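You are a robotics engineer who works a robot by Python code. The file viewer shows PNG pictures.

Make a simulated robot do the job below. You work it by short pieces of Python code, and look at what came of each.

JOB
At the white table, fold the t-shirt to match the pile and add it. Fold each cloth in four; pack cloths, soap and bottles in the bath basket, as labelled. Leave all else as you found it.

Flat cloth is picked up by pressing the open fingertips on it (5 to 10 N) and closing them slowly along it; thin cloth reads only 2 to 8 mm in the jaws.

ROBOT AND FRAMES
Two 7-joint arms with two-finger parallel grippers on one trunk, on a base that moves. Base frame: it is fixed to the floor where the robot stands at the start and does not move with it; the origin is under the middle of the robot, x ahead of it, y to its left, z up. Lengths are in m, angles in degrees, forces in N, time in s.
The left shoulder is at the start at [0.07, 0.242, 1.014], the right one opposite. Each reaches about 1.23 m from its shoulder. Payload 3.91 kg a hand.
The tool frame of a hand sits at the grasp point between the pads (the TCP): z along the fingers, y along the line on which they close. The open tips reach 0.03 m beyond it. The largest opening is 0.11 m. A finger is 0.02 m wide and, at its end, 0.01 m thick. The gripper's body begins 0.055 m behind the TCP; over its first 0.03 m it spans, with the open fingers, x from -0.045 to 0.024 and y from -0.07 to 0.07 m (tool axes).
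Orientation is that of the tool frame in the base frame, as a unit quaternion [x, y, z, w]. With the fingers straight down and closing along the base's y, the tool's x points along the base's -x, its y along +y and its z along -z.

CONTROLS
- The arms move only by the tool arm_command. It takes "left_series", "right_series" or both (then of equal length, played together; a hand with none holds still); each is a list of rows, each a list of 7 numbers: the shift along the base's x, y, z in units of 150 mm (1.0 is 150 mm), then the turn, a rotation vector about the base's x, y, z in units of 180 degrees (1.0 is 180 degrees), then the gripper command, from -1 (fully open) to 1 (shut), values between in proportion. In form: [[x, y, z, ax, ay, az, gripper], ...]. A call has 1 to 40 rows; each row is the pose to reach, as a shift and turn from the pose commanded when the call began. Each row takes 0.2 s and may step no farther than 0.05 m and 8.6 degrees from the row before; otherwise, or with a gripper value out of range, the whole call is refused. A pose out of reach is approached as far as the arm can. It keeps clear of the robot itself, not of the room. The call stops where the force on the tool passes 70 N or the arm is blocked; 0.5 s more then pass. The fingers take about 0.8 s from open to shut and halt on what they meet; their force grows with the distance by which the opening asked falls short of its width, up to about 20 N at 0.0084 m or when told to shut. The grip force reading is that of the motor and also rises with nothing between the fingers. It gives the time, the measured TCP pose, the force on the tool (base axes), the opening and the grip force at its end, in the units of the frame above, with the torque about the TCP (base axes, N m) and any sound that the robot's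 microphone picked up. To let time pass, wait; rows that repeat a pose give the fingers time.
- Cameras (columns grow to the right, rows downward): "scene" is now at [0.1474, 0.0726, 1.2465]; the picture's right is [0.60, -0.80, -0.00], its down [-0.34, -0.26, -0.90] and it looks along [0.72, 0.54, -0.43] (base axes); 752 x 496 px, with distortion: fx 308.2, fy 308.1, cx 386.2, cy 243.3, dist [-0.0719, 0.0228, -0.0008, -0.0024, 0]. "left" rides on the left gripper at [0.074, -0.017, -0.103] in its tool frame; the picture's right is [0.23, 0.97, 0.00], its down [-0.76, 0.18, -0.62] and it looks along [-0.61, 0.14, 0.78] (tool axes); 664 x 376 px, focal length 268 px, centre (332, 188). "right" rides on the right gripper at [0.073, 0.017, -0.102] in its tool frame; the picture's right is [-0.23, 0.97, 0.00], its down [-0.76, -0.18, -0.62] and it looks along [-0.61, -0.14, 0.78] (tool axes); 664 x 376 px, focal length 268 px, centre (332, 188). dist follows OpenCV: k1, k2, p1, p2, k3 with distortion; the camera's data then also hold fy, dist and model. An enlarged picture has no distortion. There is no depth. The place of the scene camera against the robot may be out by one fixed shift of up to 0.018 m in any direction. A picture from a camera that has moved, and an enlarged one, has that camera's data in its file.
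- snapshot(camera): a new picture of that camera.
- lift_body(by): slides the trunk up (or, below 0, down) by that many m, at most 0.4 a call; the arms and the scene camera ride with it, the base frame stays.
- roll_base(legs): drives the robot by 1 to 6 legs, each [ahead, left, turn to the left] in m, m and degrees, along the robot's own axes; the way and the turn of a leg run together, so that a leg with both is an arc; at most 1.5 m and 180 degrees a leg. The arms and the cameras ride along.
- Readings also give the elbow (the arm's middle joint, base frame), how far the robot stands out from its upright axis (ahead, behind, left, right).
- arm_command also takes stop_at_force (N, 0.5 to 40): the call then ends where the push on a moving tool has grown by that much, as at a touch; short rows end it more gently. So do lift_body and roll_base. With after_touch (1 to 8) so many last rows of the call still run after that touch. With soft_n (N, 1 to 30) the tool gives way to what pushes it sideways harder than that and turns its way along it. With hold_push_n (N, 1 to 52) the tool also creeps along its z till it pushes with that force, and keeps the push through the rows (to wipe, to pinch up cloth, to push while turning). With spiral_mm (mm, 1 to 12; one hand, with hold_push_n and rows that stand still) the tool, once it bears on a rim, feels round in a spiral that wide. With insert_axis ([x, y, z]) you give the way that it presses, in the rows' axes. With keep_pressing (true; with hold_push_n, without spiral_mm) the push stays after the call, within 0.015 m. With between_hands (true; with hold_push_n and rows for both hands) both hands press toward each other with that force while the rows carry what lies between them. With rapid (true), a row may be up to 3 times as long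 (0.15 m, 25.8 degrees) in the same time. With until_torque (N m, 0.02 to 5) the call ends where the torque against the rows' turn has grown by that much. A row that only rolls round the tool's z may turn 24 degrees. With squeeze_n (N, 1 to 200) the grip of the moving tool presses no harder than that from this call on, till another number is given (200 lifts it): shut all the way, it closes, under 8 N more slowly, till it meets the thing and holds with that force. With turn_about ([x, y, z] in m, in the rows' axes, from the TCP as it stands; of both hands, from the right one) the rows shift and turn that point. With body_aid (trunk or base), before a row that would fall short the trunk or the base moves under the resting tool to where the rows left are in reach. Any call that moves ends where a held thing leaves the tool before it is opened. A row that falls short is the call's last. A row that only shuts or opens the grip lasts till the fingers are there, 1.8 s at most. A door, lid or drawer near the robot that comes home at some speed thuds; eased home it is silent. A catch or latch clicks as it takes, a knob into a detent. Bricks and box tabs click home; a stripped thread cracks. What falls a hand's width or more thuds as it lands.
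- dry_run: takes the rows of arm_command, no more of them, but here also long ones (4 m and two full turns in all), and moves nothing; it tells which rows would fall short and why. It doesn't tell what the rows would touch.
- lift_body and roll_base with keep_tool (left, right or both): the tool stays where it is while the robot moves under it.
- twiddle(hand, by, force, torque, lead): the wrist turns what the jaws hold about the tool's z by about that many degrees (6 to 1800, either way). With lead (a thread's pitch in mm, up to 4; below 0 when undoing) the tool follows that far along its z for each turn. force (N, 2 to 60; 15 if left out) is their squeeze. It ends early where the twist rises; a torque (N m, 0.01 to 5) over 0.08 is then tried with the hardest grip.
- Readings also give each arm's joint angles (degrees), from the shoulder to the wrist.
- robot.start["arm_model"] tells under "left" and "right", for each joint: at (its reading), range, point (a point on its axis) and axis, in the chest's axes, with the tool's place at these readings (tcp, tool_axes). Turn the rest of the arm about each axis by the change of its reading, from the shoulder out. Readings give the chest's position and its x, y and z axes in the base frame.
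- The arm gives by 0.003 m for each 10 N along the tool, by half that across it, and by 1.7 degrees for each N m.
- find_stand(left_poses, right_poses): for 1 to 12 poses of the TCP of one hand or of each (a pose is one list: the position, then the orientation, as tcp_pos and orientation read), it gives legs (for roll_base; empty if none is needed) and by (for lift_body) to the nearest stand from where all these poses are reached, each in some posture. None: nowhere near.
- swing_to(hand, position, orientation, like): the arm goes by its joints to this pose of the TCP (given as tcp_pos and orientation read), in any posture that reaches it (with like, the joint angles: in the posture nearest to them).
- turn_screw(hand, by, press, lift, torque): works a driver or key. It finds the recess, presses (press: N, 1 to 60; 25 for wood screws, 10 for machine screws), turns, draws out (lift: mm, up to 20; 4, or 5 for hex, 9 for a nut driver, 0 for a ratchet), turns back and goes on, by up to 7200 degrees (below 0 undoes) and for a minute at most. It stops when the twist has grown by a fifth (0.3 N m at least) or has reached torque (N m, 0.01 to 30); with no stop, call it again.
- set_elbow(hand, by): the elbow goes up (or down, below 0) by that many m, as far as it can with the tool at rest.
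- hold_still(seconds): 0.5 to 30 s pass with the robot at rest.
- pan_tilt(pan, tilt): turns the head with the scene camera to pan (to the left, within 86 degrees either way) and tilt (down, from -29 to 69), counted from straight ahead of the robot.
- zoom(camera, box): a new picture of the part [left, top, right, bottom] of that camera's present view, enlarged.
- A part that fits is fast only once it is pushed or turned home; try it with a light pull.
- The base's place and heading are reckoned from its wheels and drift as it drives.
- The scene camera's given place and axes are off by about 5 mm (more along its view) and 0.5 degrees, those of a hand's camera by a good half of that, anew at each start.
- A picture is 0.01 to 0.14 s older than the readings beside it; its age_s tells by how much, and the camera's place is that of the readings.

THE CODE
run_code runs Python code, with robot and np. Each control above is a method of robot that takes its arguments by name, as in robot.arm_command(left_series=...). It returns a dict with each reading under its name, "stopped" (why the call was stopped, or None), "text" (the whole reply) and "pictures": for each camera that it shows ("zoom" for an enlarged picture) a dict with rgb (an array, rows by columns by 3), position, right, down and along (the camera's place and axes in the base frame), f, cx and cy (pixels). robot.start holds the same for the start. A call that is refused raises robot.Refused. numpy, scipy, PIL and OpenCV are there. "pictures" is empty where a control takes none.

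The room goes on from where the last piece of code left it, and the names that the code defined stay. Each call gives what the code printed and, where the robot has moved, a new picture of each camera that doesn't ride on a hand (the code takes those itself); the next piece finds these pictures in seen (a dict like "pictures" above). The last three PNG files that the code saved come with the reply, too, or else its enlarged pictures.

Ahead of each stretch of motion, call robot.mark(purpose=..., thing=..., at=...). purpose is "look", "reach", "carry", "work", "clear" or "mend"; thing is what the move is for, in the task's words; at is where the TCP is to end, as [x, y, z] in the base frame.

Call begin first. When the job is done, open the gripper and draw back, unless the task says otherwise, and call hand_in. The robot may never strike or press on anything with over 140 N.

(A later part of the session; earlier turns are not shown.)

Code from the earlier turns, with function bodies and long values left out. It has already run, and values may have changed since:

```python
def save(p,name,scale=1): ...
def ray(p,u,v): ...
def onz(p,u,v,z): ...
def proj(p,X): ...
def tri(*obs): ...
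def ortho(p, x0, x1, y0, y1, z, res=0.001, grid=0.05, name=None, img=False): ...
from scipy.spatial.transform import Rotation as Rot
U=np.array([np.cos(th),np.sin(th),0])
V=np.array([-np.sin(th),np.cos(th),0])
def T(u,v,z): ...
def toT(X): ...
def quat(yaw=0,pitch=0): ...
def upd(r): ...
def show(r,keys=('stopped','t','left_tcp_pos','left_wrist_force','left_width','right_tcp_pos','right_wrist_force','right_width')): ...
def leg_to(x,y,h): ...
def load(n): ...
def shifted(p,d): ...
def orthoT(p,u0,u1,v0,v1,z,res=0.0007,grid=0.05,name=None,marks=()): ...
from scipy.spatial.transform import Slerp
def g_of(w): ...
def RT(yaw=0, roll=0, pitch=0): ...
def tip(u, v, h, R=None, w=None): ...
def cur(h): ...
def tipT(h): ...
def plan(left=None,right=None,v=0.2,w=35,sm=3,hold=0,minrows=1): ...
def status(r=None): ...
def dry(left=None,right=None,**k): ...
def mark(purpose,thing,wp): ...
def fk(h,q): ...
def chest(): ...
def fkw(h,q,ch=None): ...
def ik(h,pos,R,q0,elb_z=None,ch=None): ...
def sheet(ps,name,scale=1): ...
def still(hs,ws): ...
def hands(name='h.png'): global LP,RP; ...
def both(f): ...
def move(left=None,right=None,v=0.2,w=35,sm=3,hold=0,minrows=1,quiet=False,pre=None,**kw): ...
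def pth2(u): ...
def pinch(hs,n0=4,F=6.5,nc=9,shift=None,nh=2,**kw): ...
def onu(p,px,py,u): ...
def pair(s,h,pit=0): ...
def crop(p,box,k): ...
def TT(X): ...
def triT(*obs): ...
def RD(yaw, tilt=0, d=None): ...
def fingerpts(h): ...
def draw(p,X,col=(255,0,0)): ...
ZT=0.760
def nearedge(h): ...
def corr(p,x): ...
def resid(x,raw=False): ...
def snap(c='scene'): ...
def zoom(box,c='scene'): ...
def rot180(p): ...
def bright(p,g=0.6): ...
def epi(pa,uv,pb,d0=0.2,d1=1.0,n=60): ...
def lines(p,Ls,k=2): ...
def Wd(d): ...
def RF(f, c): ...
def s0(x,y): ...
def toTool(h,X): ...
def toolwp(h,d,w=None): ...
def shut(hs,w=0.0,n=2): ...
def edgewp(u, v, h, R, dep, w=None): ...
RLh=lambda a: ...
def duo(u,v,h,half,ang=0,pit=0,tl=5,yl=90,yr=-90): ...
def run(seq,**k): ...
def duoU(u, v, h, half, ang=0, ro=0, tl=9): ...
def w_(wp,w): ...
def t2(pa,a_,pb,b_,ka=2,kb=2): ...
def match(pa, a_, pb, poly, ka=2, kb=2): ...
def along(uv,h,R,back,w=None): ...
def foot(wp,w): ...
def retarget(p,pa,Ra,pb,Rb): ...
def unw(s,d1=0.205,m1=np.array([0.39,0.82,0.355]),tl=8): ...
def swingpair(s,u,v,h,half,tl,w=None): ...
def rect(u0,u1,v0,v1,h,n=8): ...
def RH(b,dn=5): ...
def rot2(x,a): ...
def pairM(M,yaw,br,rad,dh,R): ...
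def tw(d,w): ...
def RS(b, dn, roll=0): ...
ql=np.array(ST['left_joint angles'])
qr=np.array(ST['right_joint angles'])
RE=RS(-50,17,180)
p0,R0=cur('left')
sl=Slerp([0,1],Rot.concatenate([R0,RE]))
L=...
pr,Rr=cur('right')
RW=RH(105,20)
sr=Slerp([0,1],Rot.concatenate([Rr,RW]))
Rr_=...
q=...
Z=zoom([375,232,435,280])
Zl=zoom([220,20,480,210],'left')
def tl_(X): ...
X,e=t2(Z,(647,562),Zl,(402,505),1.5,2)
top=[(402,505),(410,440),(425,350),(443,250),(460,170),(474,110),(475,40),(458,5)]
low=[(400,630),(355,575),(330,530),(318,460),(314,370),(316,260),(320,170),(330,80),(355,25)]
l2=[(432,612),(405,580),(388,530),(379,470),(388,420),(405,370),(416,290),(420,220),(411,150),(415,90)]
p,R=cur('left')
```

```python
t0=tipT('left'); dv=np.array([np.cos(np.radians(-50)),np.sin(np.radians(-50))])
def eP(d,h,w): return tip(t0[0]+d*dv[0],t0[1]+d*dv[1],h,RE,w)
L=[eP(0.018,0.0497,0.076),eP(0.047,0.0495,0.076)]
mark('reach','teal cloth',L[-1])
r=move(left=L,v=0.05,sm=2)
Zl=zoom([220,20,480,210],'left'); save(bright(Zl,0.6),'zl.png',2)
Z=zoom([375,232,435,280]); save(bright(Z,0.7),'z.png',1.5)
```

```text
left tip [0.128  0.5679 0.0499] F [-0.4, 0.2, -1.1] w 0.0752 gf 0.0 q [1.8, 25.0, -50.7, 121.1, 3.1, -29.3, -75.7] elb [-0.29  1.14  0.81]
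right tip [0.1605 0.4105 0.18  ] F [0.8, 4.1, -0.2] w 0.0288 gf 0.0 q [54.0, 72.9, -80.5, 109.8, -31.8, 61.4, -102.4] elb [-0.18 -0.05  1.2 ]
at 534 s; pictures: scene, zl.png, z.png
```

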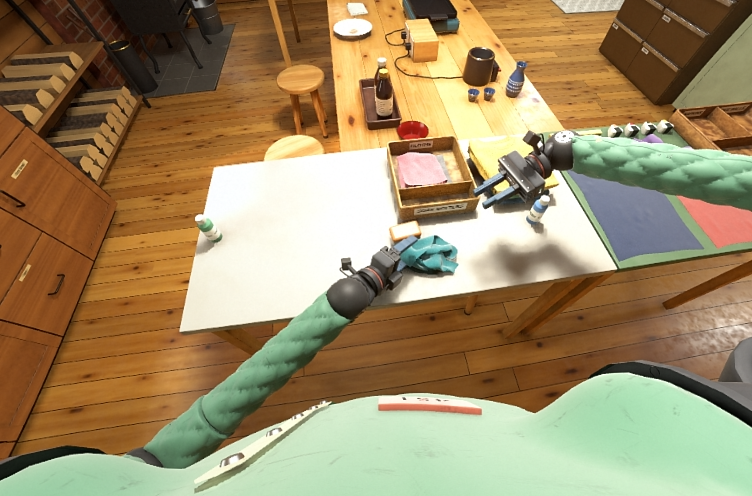

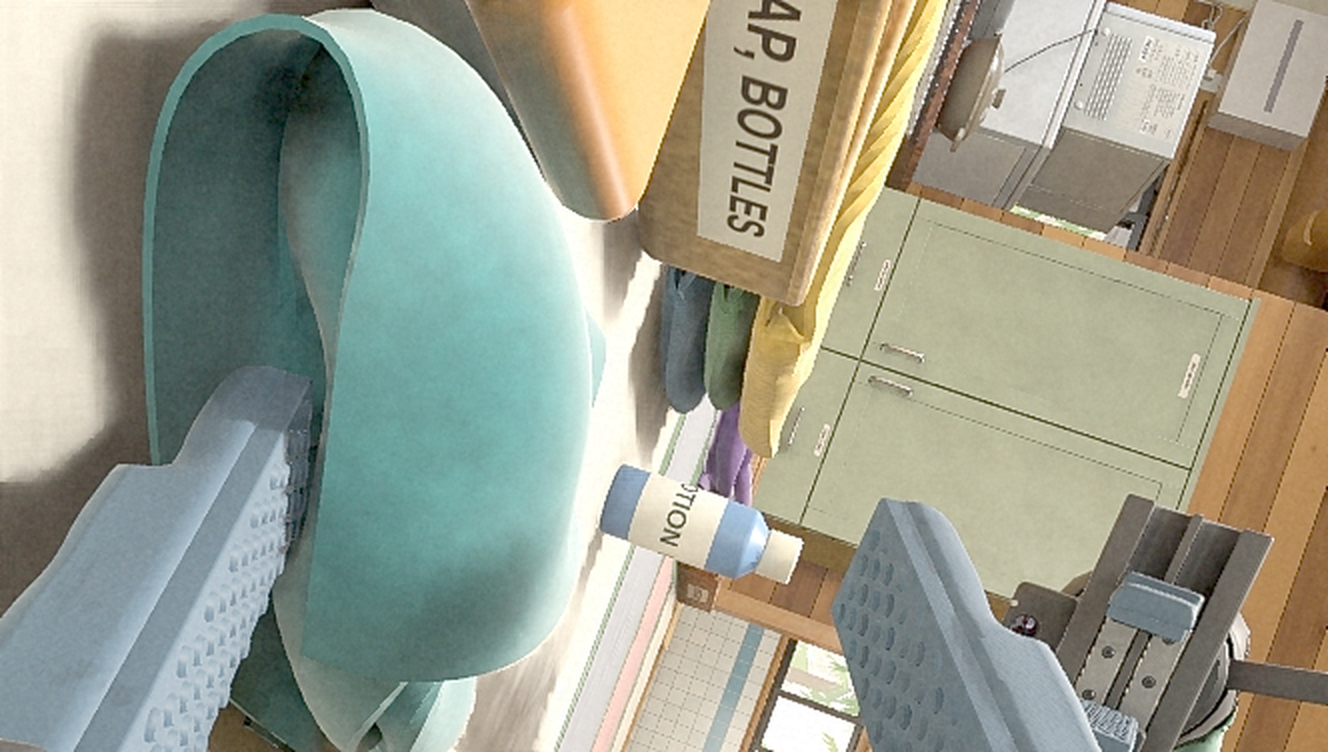

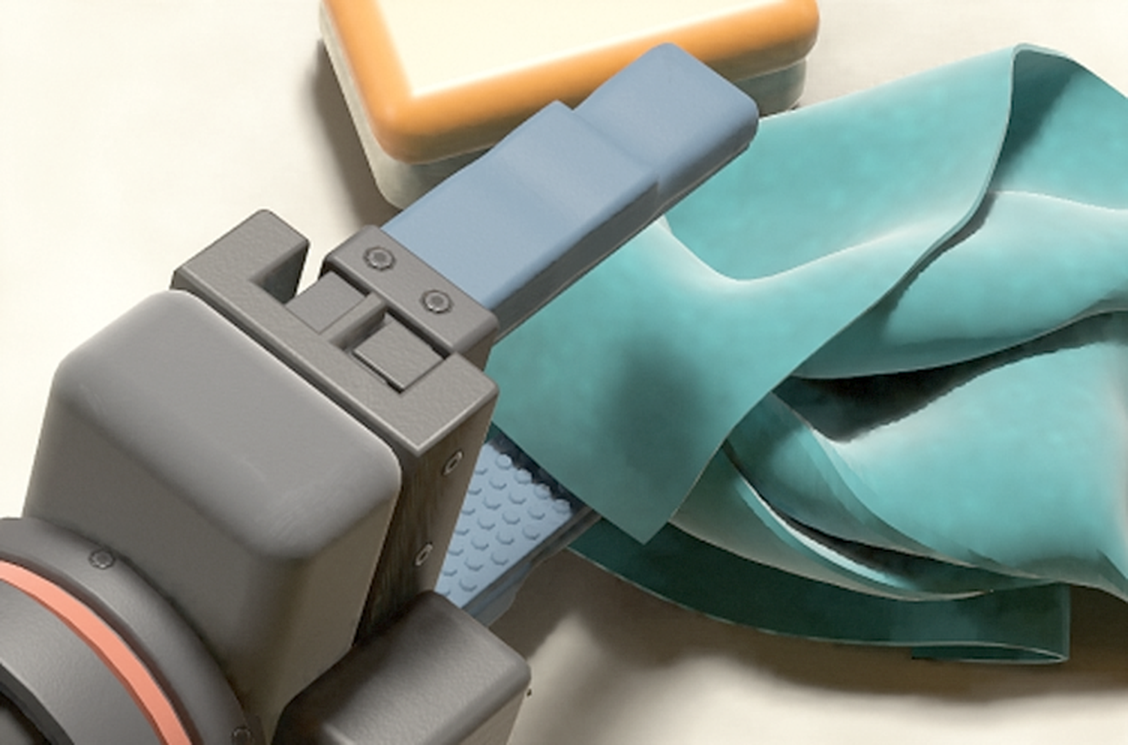

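```python
L=[eP(0.041,0.049,0.016)]
r=move(left=L,v=0.05,sm=2,minrows=6,hold=1)
Zl=zoom([220,20,480,210],'left'); save(bright(Zl,0.6),'zl.png',2)
Z=zoom([375,232,435,280]); save(bright(Z,0.7),'z.png',1.5)
```

```text
left tip [0.1242 0.5725 0.0482] F [-0.2, 0.3, -0.8] w 0.0162 gf 0.1 q [1.5, 25.6, -50.7, 121.5, 3.2, -29.3, -75.4] elb [-0.29  1.15  0.81]
right tip [0.1606 0.4104 0.1799] F [1.4, 3.9, -0.3] w 0.0288 gf 0.1 q [54.0, 72.9, -80.5, 109.8, -31.8, 61.4, -102.4] elb [-0.18 -0.05  1.2 ]
at 536 s; pictures: scene, zl.png, z.png
```

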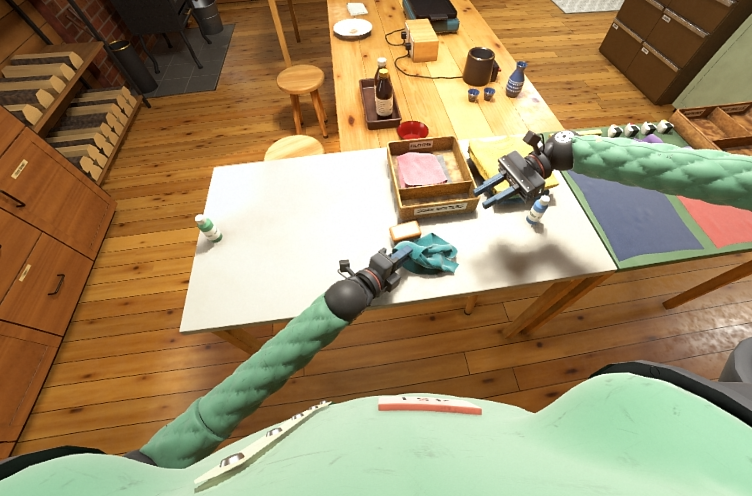

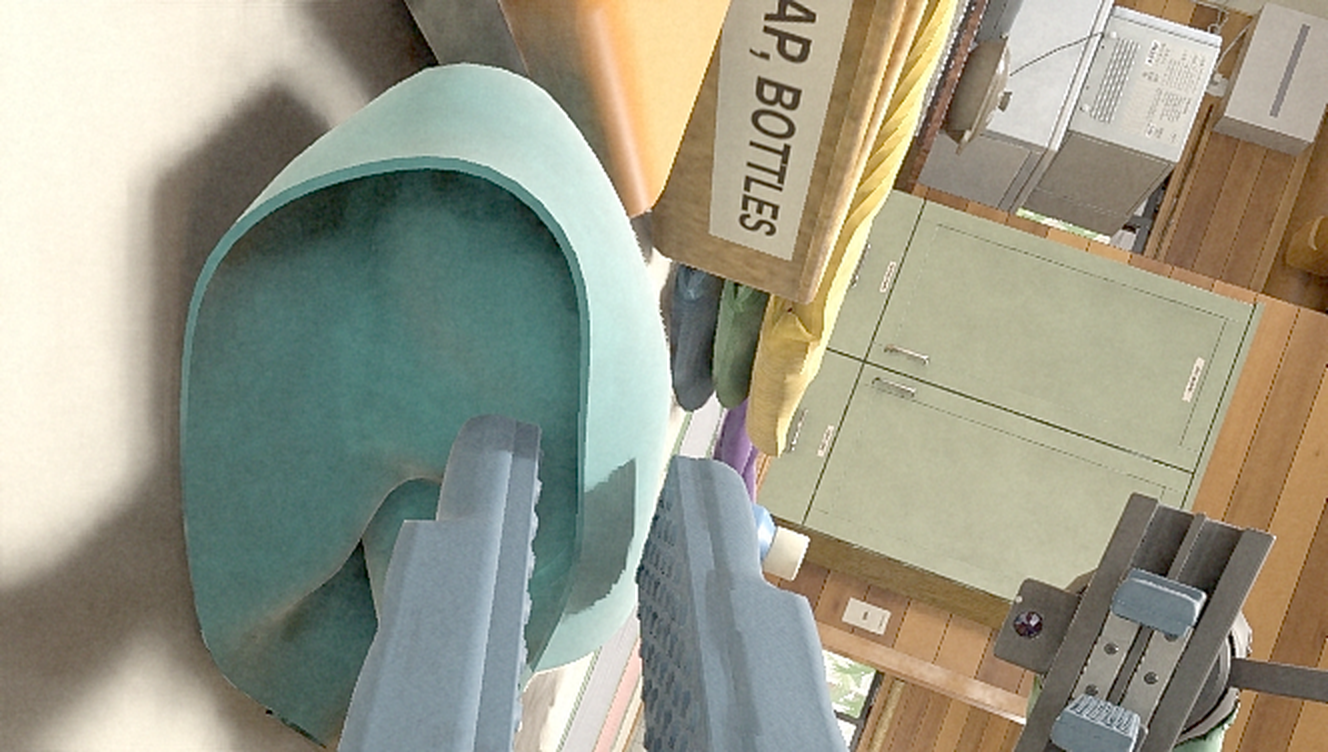

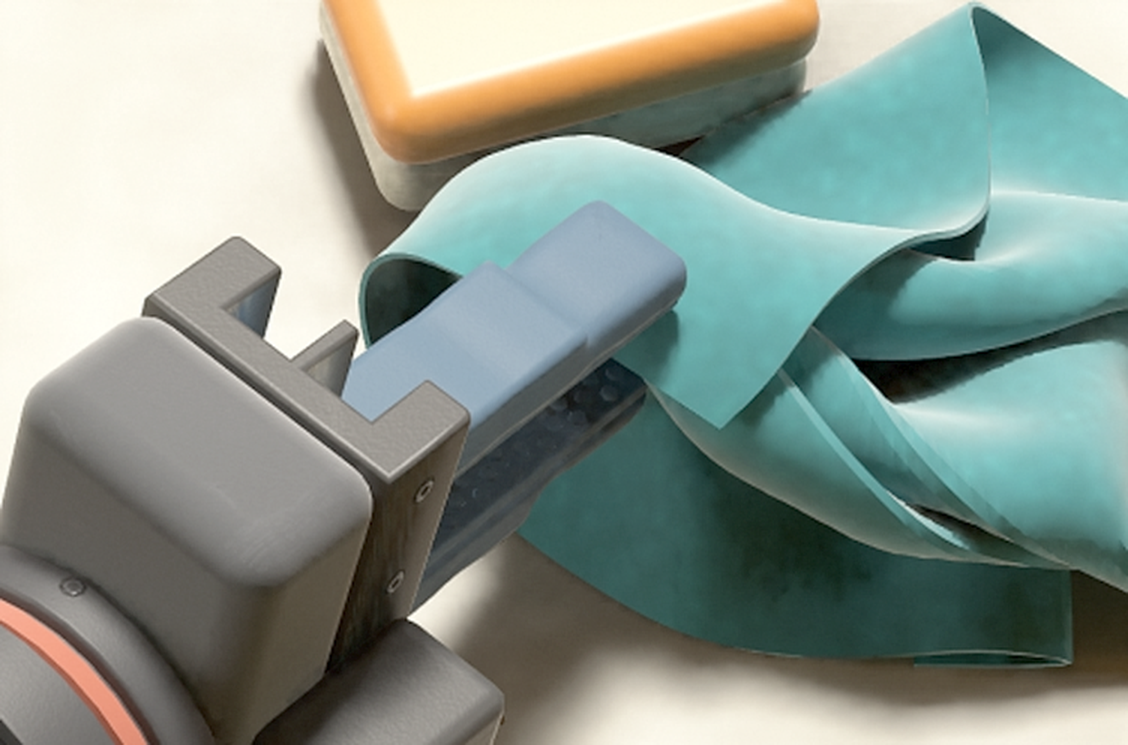

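```python
Zl=zoom([260,70,380,200],'left'); save(bright(Zl,0.5),'zl.png',2)
Zs=zoom([398,243,428,267]); save(bright(Zs,0.6),'z.png',1.5)
Zr=zoom([200,150,440,330],'right'); save(bright(Zr,0.7),'zr.png',2)
```

```text
at 536 s; pictures: zl.png, z.png, zr.png
```

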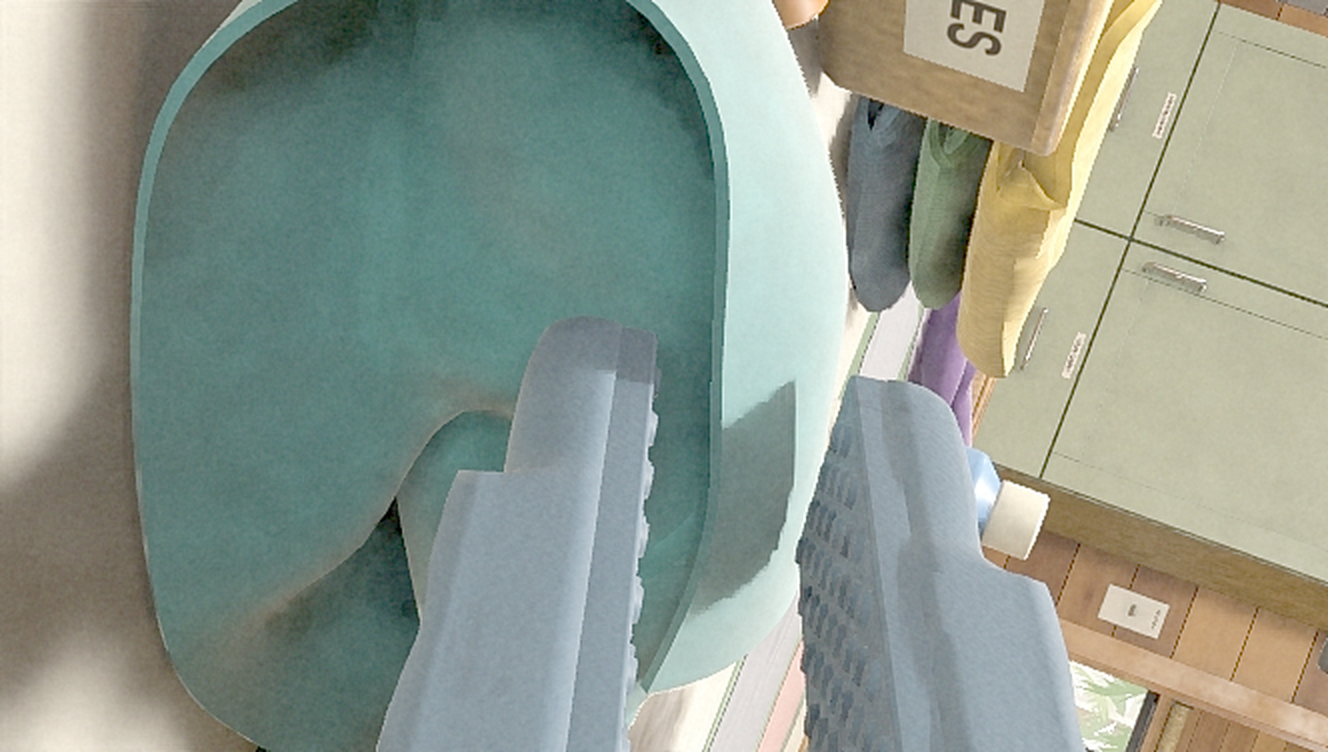

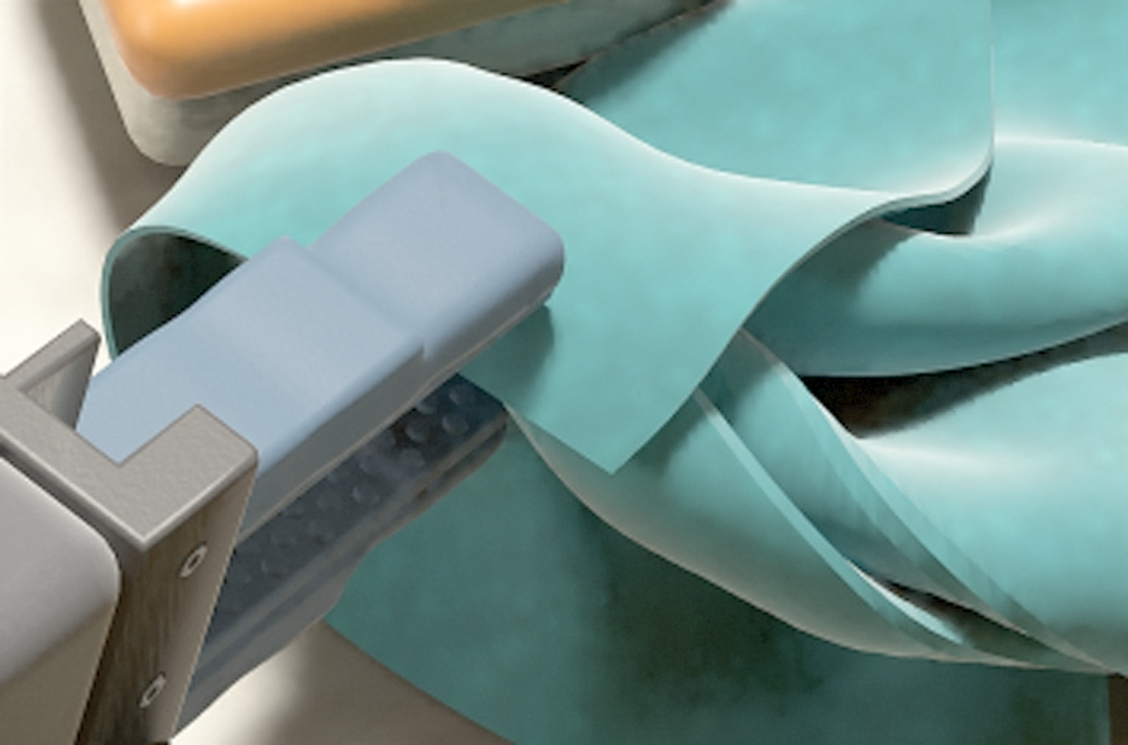

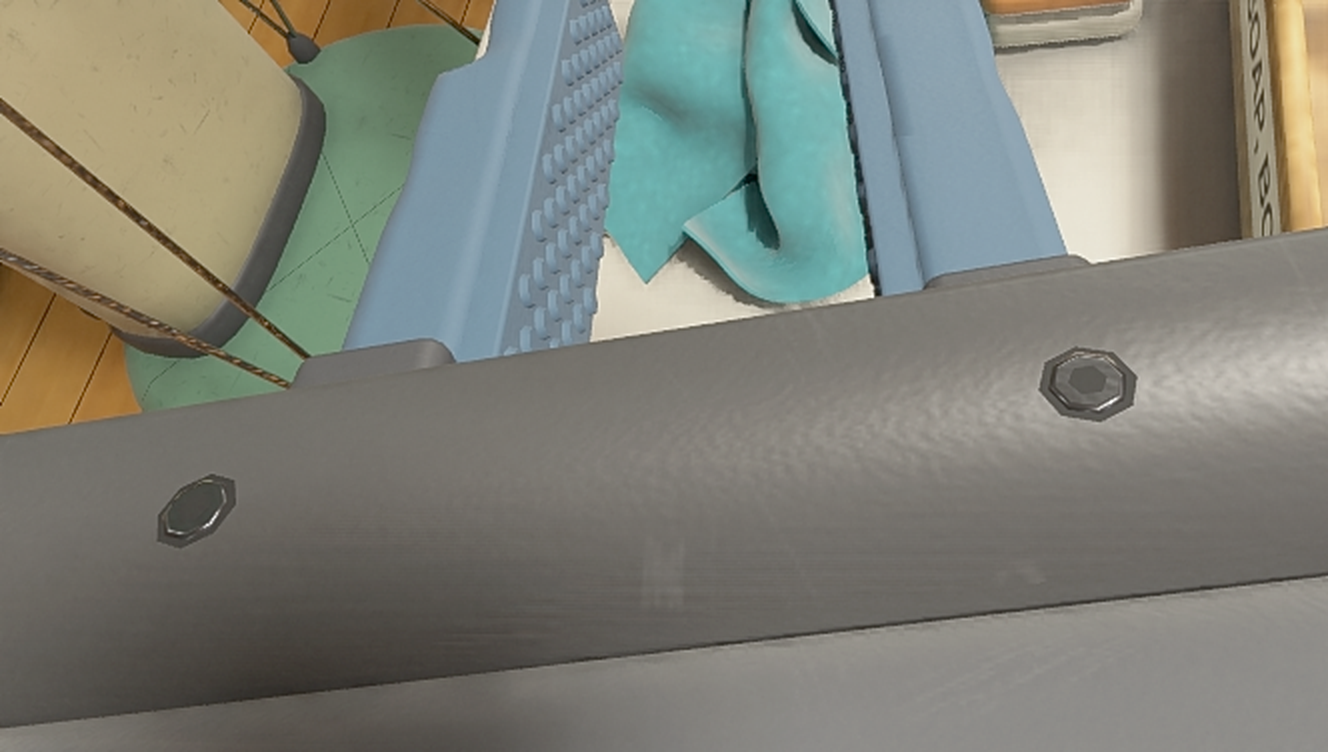

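```python
X,e=t2(Zs,(613,472),Zl,(645,692),1.5,2); print('E',X,e,tl_(X))
top=[(645,692),(675,630),(700,570),(712,490),(716,400),(720,280),(722,190),(708,100),(680,40)]
for a in [(570,442),(530,415),(500,400),(460,375),(245,260),(200,238),(165,228)]:
    m=match(Zs,a,Zl,top,1.5,2);print('top',a,m,tl_(m[0]))
ef=[(645,692),(700,680),(745,655),(790,610),(815,540),(835,420),(845,330)]
for a in [(650,435),(700,385),(745,322),(800,262)]:
    m=match(Zs,a,Zl,ef,1.5,2);print('ef',a,m,tl_(m[0]))
l2=[(425,640),(412,580),(397,500),(415,455),(445,420),(480,412),(515,415)]
for a in [(510,410),(540,460),(590,510),(680,565),(780,620)]:
    m=match(Zs,a,Zl,l2,1.5,2);print('l2',a,m,tl_(m[0]))
p,R=cur('left'); print(proj(Zs,[p+R.apply([-0.01,-0.008,0.03]),p+R.apply([-0.01,0.008,0.03])])*1.5, proj(Zl,[p+R.apply([0.01,-0.008,0.03]),p+R.apply([0.01,0.008,0.03]),p+R.apply([-0.01,0.008,0.03])])*2)
```

```text
E [0.0995 0.5616 0.0478] [0.0007, 0.0007] [-0.0259 -0.0027 -0.0071]
top (570, 442) (array([0.1044, 0.5657, 0.0485]), np.float64(0.0), array([670., 641.])) [-0.0196 -0.002  -0.0072]
top (530, 415) (array([0.1082, 0.5697, 0.0492]), np.float64(0.0), array([686., 604.])) [-0.0141 -0.0015 -0.008 ]
top (500, 400) (array([0.1103, 0.5728, 0.0497]), np.float64(0.0), array([696., 581.])) [-0.0105 -0.0013 -0.0092]
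top (460, 375) (array([0.1143, 0.5767, 0.0496]), np.float64(0.0), array([705., 535.])) [-0.0049 -0.0015 -0.0095]
top (245, 260) (array([0.1359, 0.598 , 0.0446]), np.float64(0.0), array([721., 222.])) [ 0.0253 -0.0069 -0.0103]
top (200, 238) (array([0.1409, 0.6025, 0.0423]), np.float64(0.0), array([713., 132.])) [ 0.0321 -0.0092 -0.0099]
top (165, 228) (array([0.1453, 0.606 , 0.0384]), np.float64(0.0), array([682.,  45.])) [ 0.0377 -0.0128 -0.0086]
ef (650, 435) (array([0.1022, 0.5571, 0.0519]), np.float64(0.0), array([700., 680.])) [-0.0268  0.0027 -0.0033]
ef (700, 385) (array([0.1063, 0.5508, 0.0544]), np.float64(0.0001), array([740., 658.])) [-0.0277  0.0073  0.0031]
ef (745, 322) (array([0.1125, 0.5445, 0.0566]), np.float64(0.0001), array([782., 618.])) [-0.027   0.012   0.0108]
ef (800, 262) (array([0.1196, 0.5367, 0.0564]), np.float64(0.0001), array([804., 571.])) [-0.0266  0.015   0.021 ]
l2 (510, 410) (array([0.1208, 0.5684, 0.0264]), np.float64(0.0017), array([515., 415.])) [-0.0052 -0.0206  0.0074]
l2 (540, 460) (array([0.1183, 0.5651, 0.0194]), np.float64(0.0), array([458., 417.])) [-0.0092 -0.027   0.0103]
l2 (590, 510) (array([0.1132, 0.5596, 0.0149]), np.float64(0.0), array([414., 458.])) [-0.0167 -0.0311  0.0126]
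l2 (680, 565) (array([0.1046, 0.5505, 0.0147]), np.float64(0.0001), array([406., 547.])) [-0.0291 -0.0309  0.014 ]
l2 (780, 620) (array([0.095 , 0.5407, 0.0174]), np.float64(0.0014), array([425., 640.])) [-0.0428 -0.0279  0.0145]
[[530.69738977 398.40109849]
 [564.10698919 304.97937061]] [[673.42999345 332.55322066]
 [840.87521093 368.51657938]
 [787.47264939 542.87564189]]
at 536 s; pictures: none, as the robot has not moved
```

```python
L=[toolwp('left',[-0.001,0.0055,0.004],0.025),toolwp('left',[-0.003,0.0075,0.0145],0.025)]
r=move(left=L,v=0.03,sm=2)
Zl=zoom([260,70,380,200],'left'); save(bright(Zl,0.5),'zl.png',2)
Zs=zoom([398,240,432,267]); save(bright(Zs,0.6),'z.png',1.5)
```

```text
left tip [0.1317 0.5579 0.0517] F [-0.2, -0.1, -1.0] w 0.0252 gf 0.0 q [2.5, 24.0, -51.2, 120.5, 2.7, -29.9, -75.5] elb [-0.29  1.13  0.81]
right tip [0.1604 0.4105 0.18  ] F [0.6, 4.0, 0.1] w 0.0288 gf 0.0 q [54.0, 72.9, -80.5, 109.8, -31.8, 61.4, -102.4] elb [-0.18 -0.05  1.2 ]
at 537 s; pictures: scene, zl.png, z.png
```

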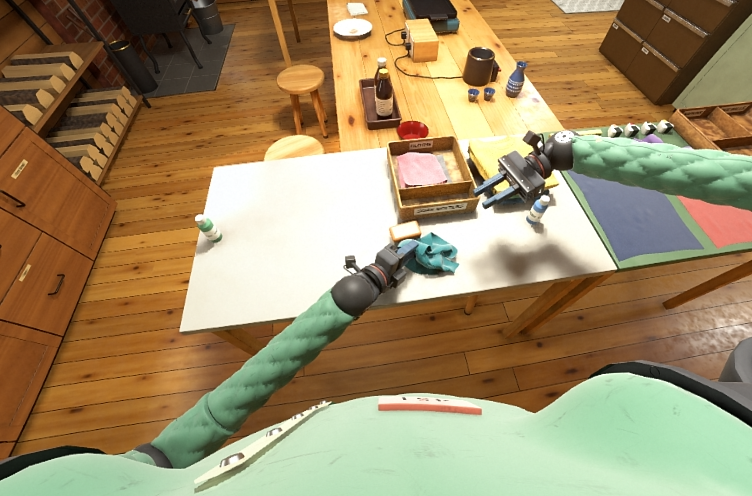

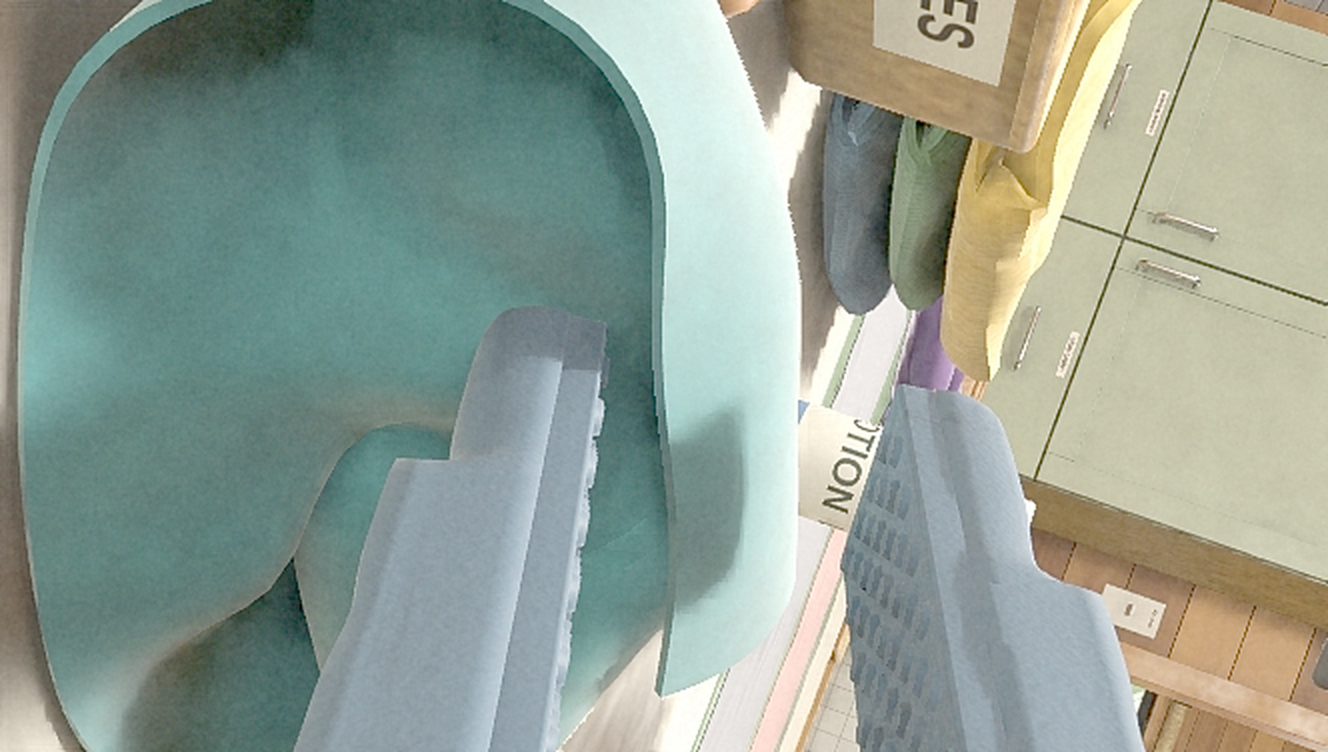

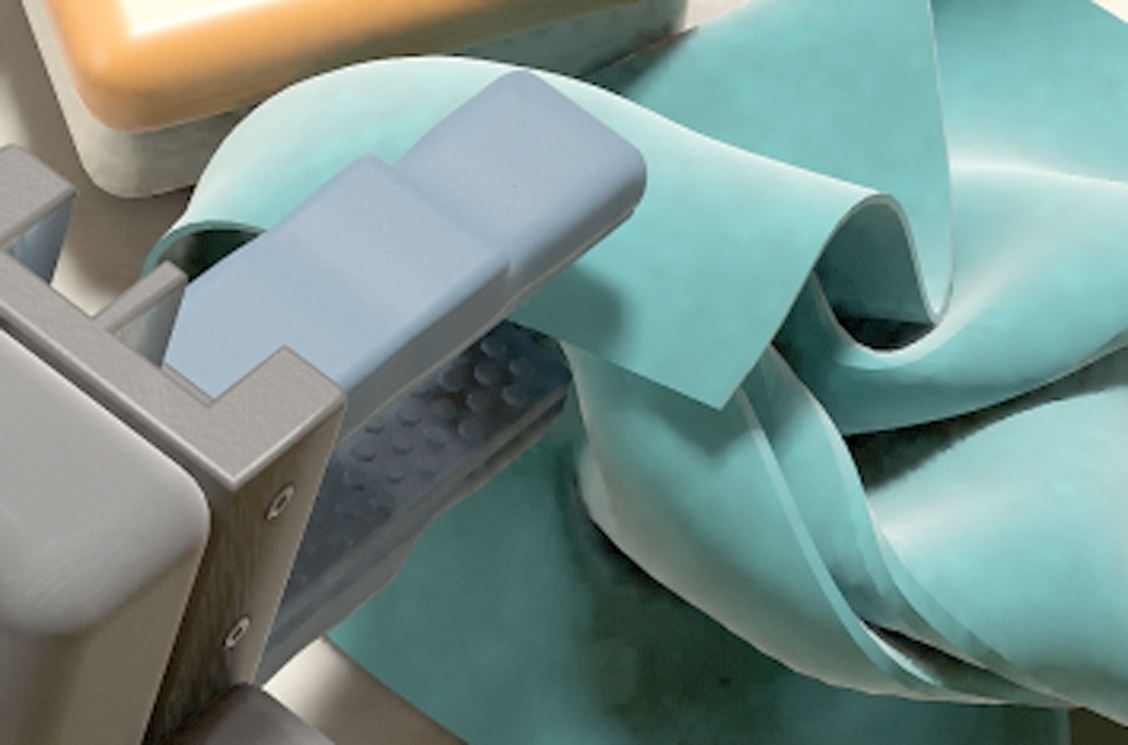

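```python
X,e=t2(Zs,(720,409),Zl,(660,695),1.5,2); print('E',X,e,tl_(X))
top=[(660,695),(667,600),(668,520),(662,430),(657,330),(657,220),(648,140),(615,70),(560,15)]
for a in [(660,383),(610,360),(565,341),(510,322),(265,230),(220,224)]:
    m=match(Zs,a,Zl,top,1.5,2);print('top',a,m,tl_(m[0]))
ef=[(660,695),(720,673),(765,645),(788,610),(796,560),(798,450)]
for a in [(745,375),(775,335),(805,280),(830,235),(860,203)]:
    m=match(Zs,a,Zl,ef,1.5,2);print('ef',a,m,tl_(m[0]))
Zr=zoom([270,90,390,190],'right'); save(bright(Zr,0.6),'zr.png',2)
Zs2=zoom([395,225,470,285]); save(bright(Zs2,0.7),'z.png',1.5)
```

```text
E [0.1071 0.5428 0.0521] [0.0005, 0.0005] [-0.0286 -0.0008 -0.0042]
top (660, 383) (array([0.1126, 0.5485, 0.0509]), np.float64(0.0001), array([664., 634.])) [-0.0207 -0.0022 -0.0046]
top (610, 360) (array([0.1169, 0.5535, 0.0501]), np.float64(0.0), array([667., 586.])) [-0.0142 -0.0033 -0.0054]
top (565, 341) (array([0.1207, 0.558 , 0.0492]), np.float64(0.0), array([668., 541.])) [-0.0084 -0.0044 -0.0061]
top (510, 322) (array([0.1246, 0.5636, 0.0482]), np.float64(0.0001), array([666., 488.])) [-0.0018 -0.0059 -0.0075]
top (265, 230) (array([0.1445, 0.5888, 0.0424]), np.float64(0.0), array([650., 161.])) [ 0.0297 -0.0134 -0.012 ]
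top (220, 224) (array([0.1482, 0.5935, 0.0389]), np.float64(0.0), array([618.,  75.])) [ 0.0355 -0.0171 -0.0121]
ef (745, 375) (array([0.11  , 0.5396, 0.0551]), np.float64(0.0001), array([702., 680.])) [-0.0284  0.0033 -0.0009]
ef (775, 335) (array([0.1133, 0.5357, 0.0576]), np.float64(0.0001), array([737., 662.])) [-0.0284  0.0072  0.0032]
ef (805, 280) (array([0.1185, 0.5313, 0.0599]), np.float64(0.0), array([776., 629.])) [-0.0272  0.0114  0.009 ]
ef (830, 235) (array([0.1242, 0.5272, 0.0597]), np.float64(0.0), array([792., 587.])) [-0.0255  0.0131  0.0155]
ef (860, 203) (array([0.1285, 0.5227, 0.0584]), np.float64(0.0001), array([796., 554.])) [-0.0251  0.0137  0.0219]
at 537 s; pictures: zr.png, z.png
```

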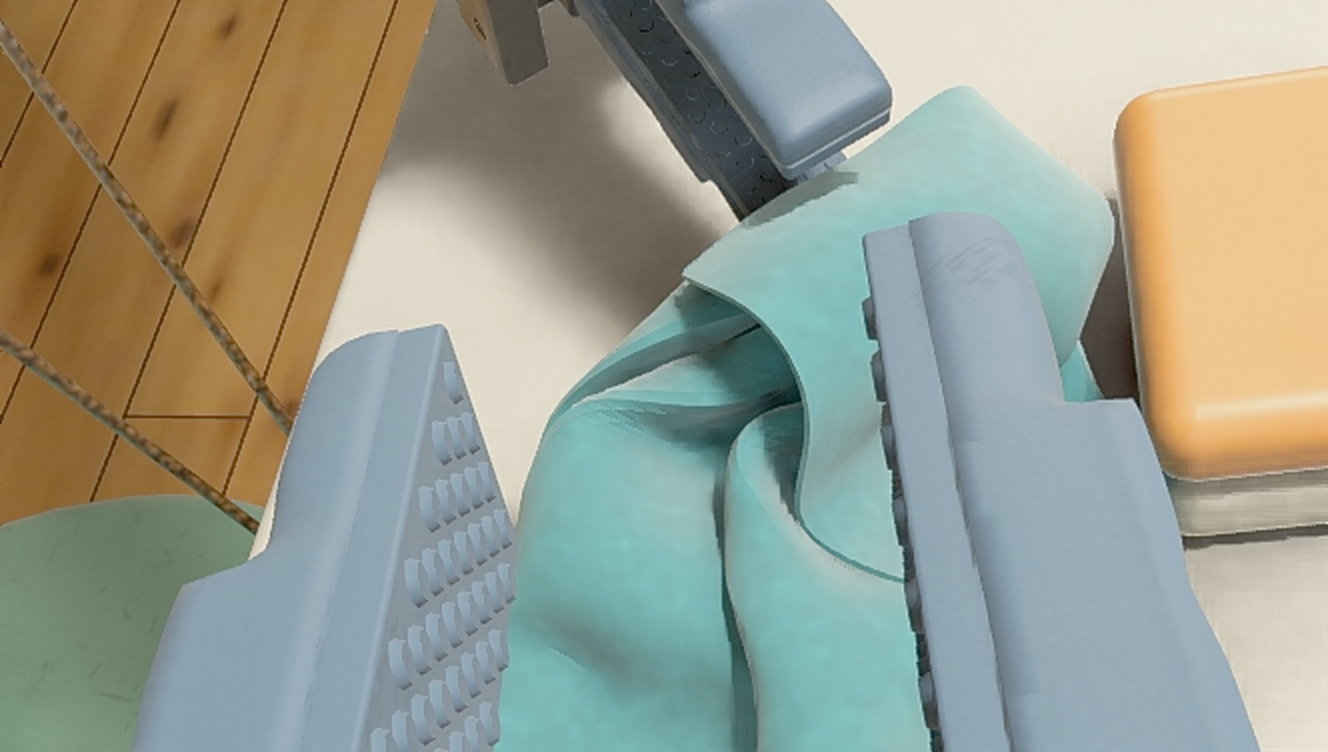

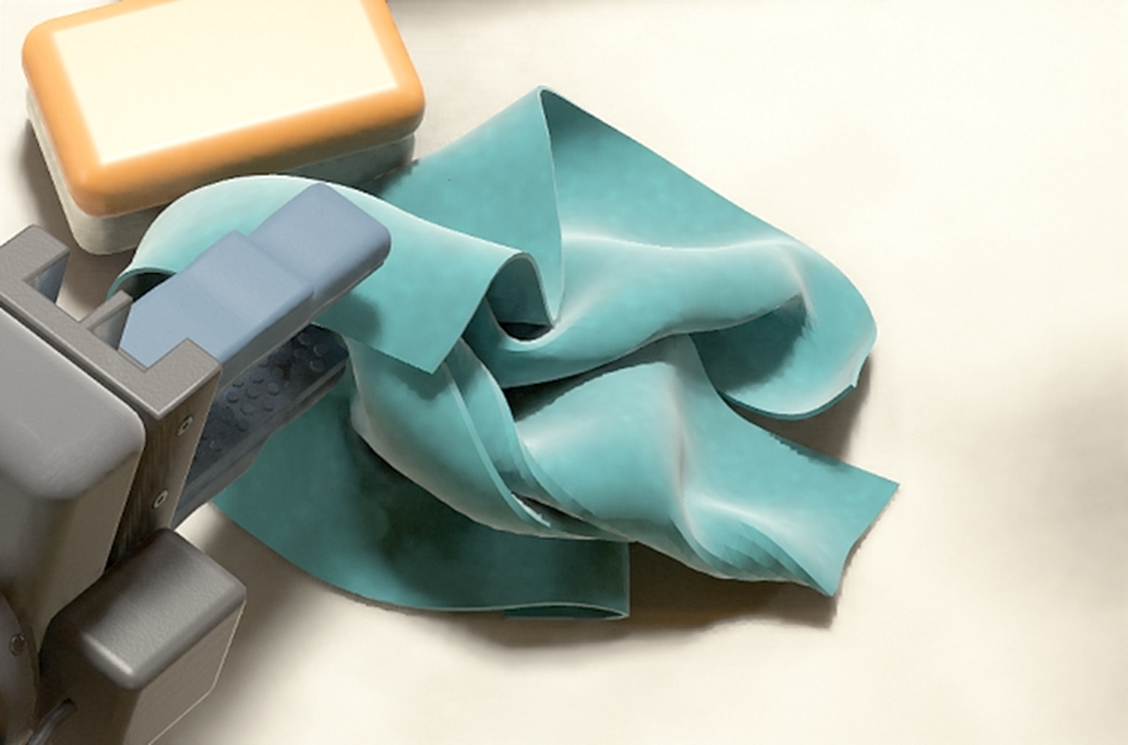

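```python
p,R=cur('left'); PL=p+R.apply([0,-0.0126,0.03]); print(TT(PL))
D3=Wd((dv[0],dv[1],0))
def lowP(ds,dh,dn,w):
    Rn=RS(-50,dn,180); X=PL+ds*D3+np.array([0,0,dh])
    return (X-Rn.apply([0,-w/2,0.03]),Rn,w)
L=[lowP(-0.004,-0.010,33,0.036)]
r=move(left=L,v=0.04,w=20,sm=2)
Zl=zoom([260,70,380,200],'left'); save(bright(Zl,0.5),'zl.png',2)
Zs=zoom([398,240,432,267]); save(bright(Zs,0.6),'z.png',1.5)
Zr=zoom([270,90,390,190],'right'); save(bright(Zr,0.6),'zr.png',1.5)
```

```text
[0.1293 0.5608 0.0396]
left tip [0.133  0.5563 0.0452] F [-0.7, 0.0, -0.9] w 0.0353 gf 0.2 q [8.7, 23.1, -54.0, 122.7, 9.1, -51.5, -75.6] elb [-0.23  1.12  0.81]
right tip [0.1606 0.4103 0.1798] F [1.0, 3.8, 0.0] w 0.0288 gf 0.0 q [54.0, 72.9, -80.5, 109.8, -31.8, 61.3, -102.4] elb [-0.18 -0.05  1.2 ]
at 539 s; pictures: scene, zl.png, z.png, zr.png
```

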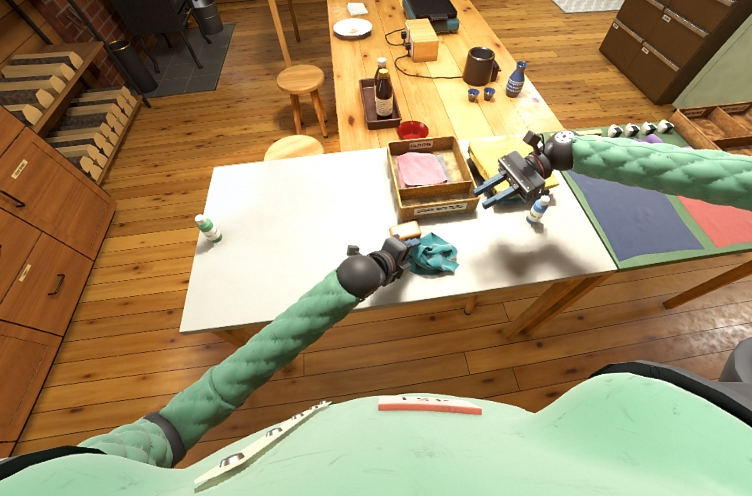

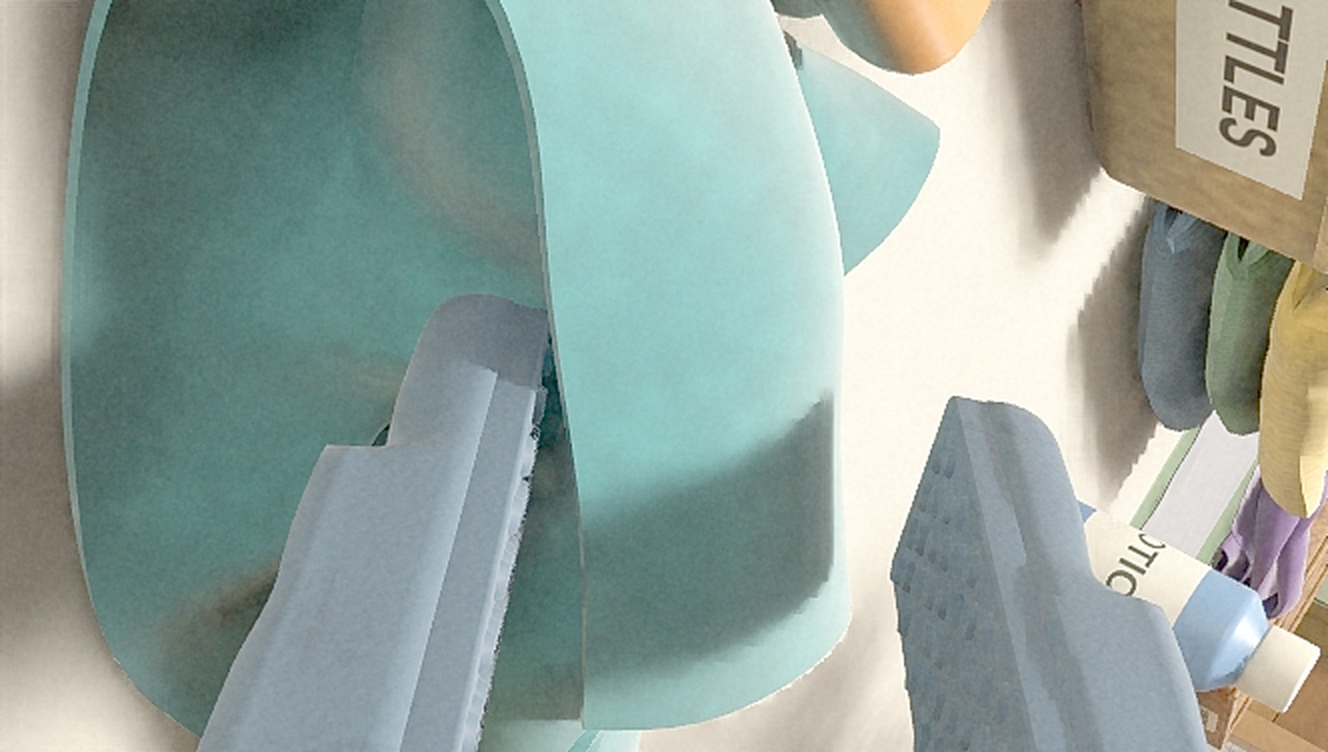

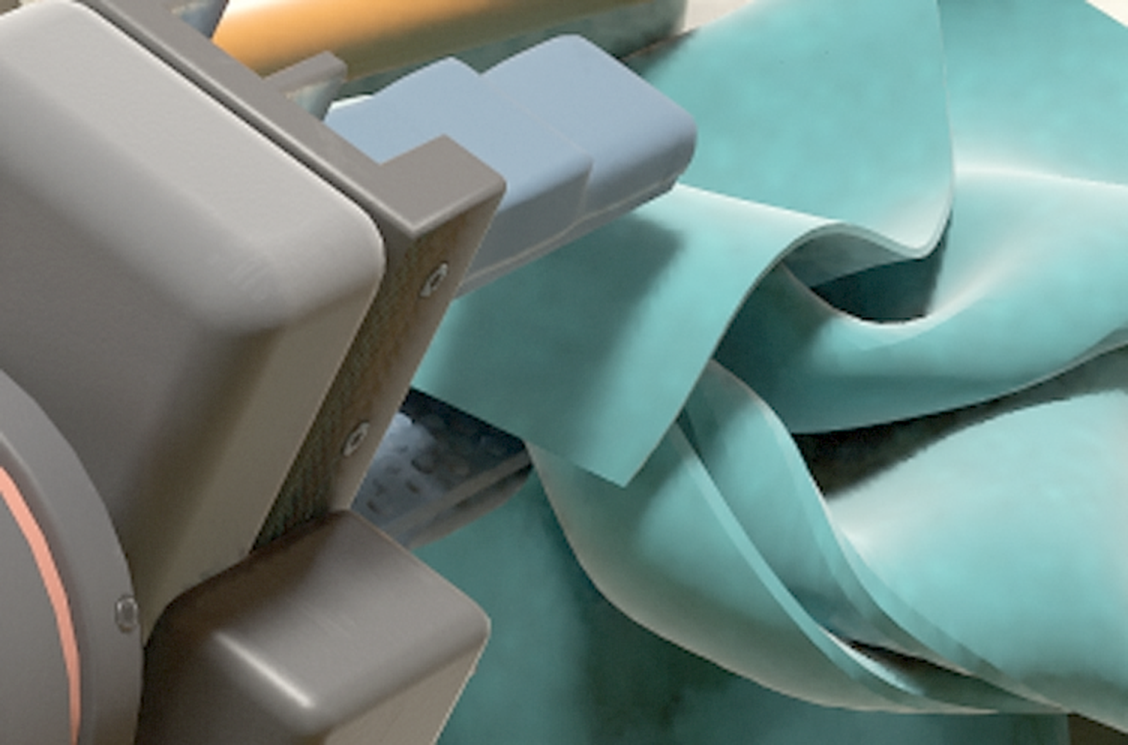

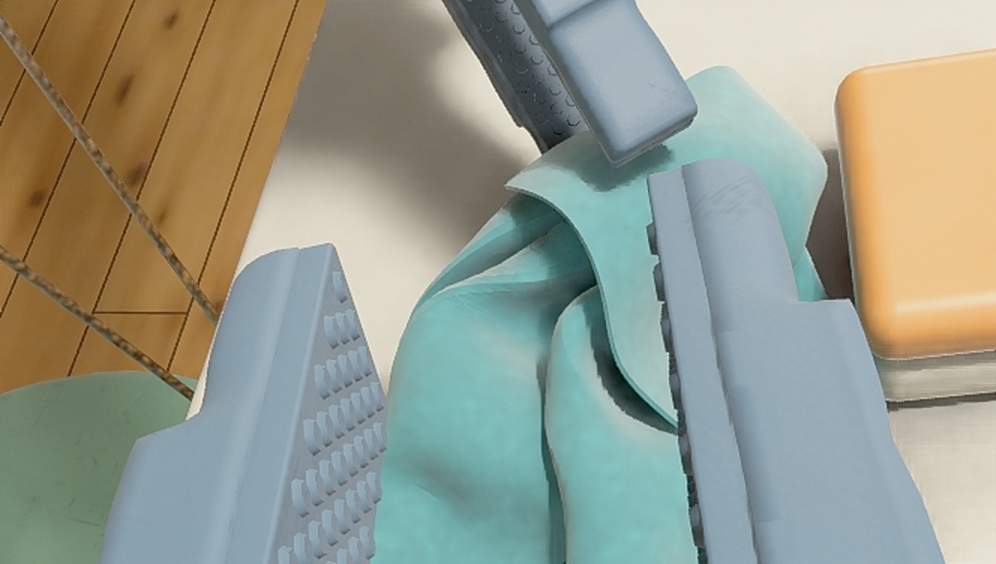

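```python
X,e=t2(Zs,(624,486),Zl,(583,727),1.5,2); print('E',X,e,tl_(X))
top=[(583,727),(583,600),(578,510),(565,410),(551,320),(542,200),(530,90),(505,10)]
for a in [(570,461),(525,440),(470,414),(415,390)]:
    m=match(Zs,a,Zl,top,1.5,2);print('top',a,m,tl_(m[0]))
ef=[(583,727),(660,727),(740,712),(800,680),(840,645),(851,610),(845,500)]
for a in [(655,452),(685,405),(715,350),(750,290),(785,248)]:
    m=match(Zs,a,Zl,ef,1.5,2);print('ef',a,m,tl_(m[0]))
```

```text
E [0.1024 0.5544 0.0463] [0.0004, 0.0004] [-0.0247 -0.0092 -0.0157]
top (570, 461) (array([0.1079, 0.5594, 0.0445]), np.float64(0.0), array([583., 659.])) [-0.0173 -0.0108 -0.015 ]
top (525, 440) (array([0.1116, 0.5639, 0.044 ]), np.float64(0.0), array([583., 613.])) [-0.0116 -0.0118 -0.0157]
top (470, 414) (array([0.1166, 0.5694, 0.0428]), np.float64(0.0), array([580., 547.])) [-0.0042 -0.0133 -0.0159]
top (415, 390) (array([0.1215, 0.5749, 0.0413]), np.float64(0.0), array([573., 474.])) [ 0.0031 -0.0151 -0.016 ]
ef (655, 452) (array([0.1048, 0.5506, 0.0498]), np.float64(0.0), array([640., 727.])) [-0.0254 -0.0038 -0.0139]
ef (685, 405) (array([0.1084, 0.5466, 0.0534]), np.float64(0.0), array([699., 720.])) [-0.0252  0.0022 -0.0113]
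ef (715, 350) (array([0.1132, 0.5425, 0.0567]), np.float64(0.0), array([760., 701.])) [-0.0242  0.0083 -0.0079]
ef (750, 290) (array([0.1193, 0.5374, 0.0584]), np.float64(0.0), array([815., 667.])) [-0.0228  0.014  -0.0023]
ef (785, 248) (array([0.1247, 0.5321, 0.0576]), np.float64(0.0), array([845., 630.])) [-0.022   0.0175  0.0045]
at 539 s; pictures: none, as the robot has not moved
```

```python
L=[lowP(-0.005,-0.008,33,0.010),lowP(-0.005,-0.007,33,0.0)]
r=move(left=L,v=0.015,w=20,sm=2,hold=2,minrows=6)
Zl=zoom([260,70,380,200],'left'); save(bright(Zl,0.5),'zl.png',2)
Zr=zoom([270,90,390,190],'right'); save(bright(Zr,0.6),'zr.png',1.5)
Zs=zoom([398,240,432,267]); save(bright(Zs,0.6),'z.png',1.5)
```

```text
left tip [0.1257 0.5649 0.0316] F [-0.4, 0.1, -0.8] w 0.0036 gf 2.8 q [7.0, 23.9, -53.6, 122.5, 8.3, -49.6, -76.4] elb [-0.25  1.13  0.81]
right tip [0.1605 0.4103 0.1799] F [0.7, 4.2, 0.4] w 0.0288 gf 0.0 q [54.0, 72.9, -80.5, 109.8, -31.8, 61.3, -102.4] elb [-0.18 -0.05  1.2 ]
at 541 s; pictures: scene, zl.png, zr.png, z.png
```

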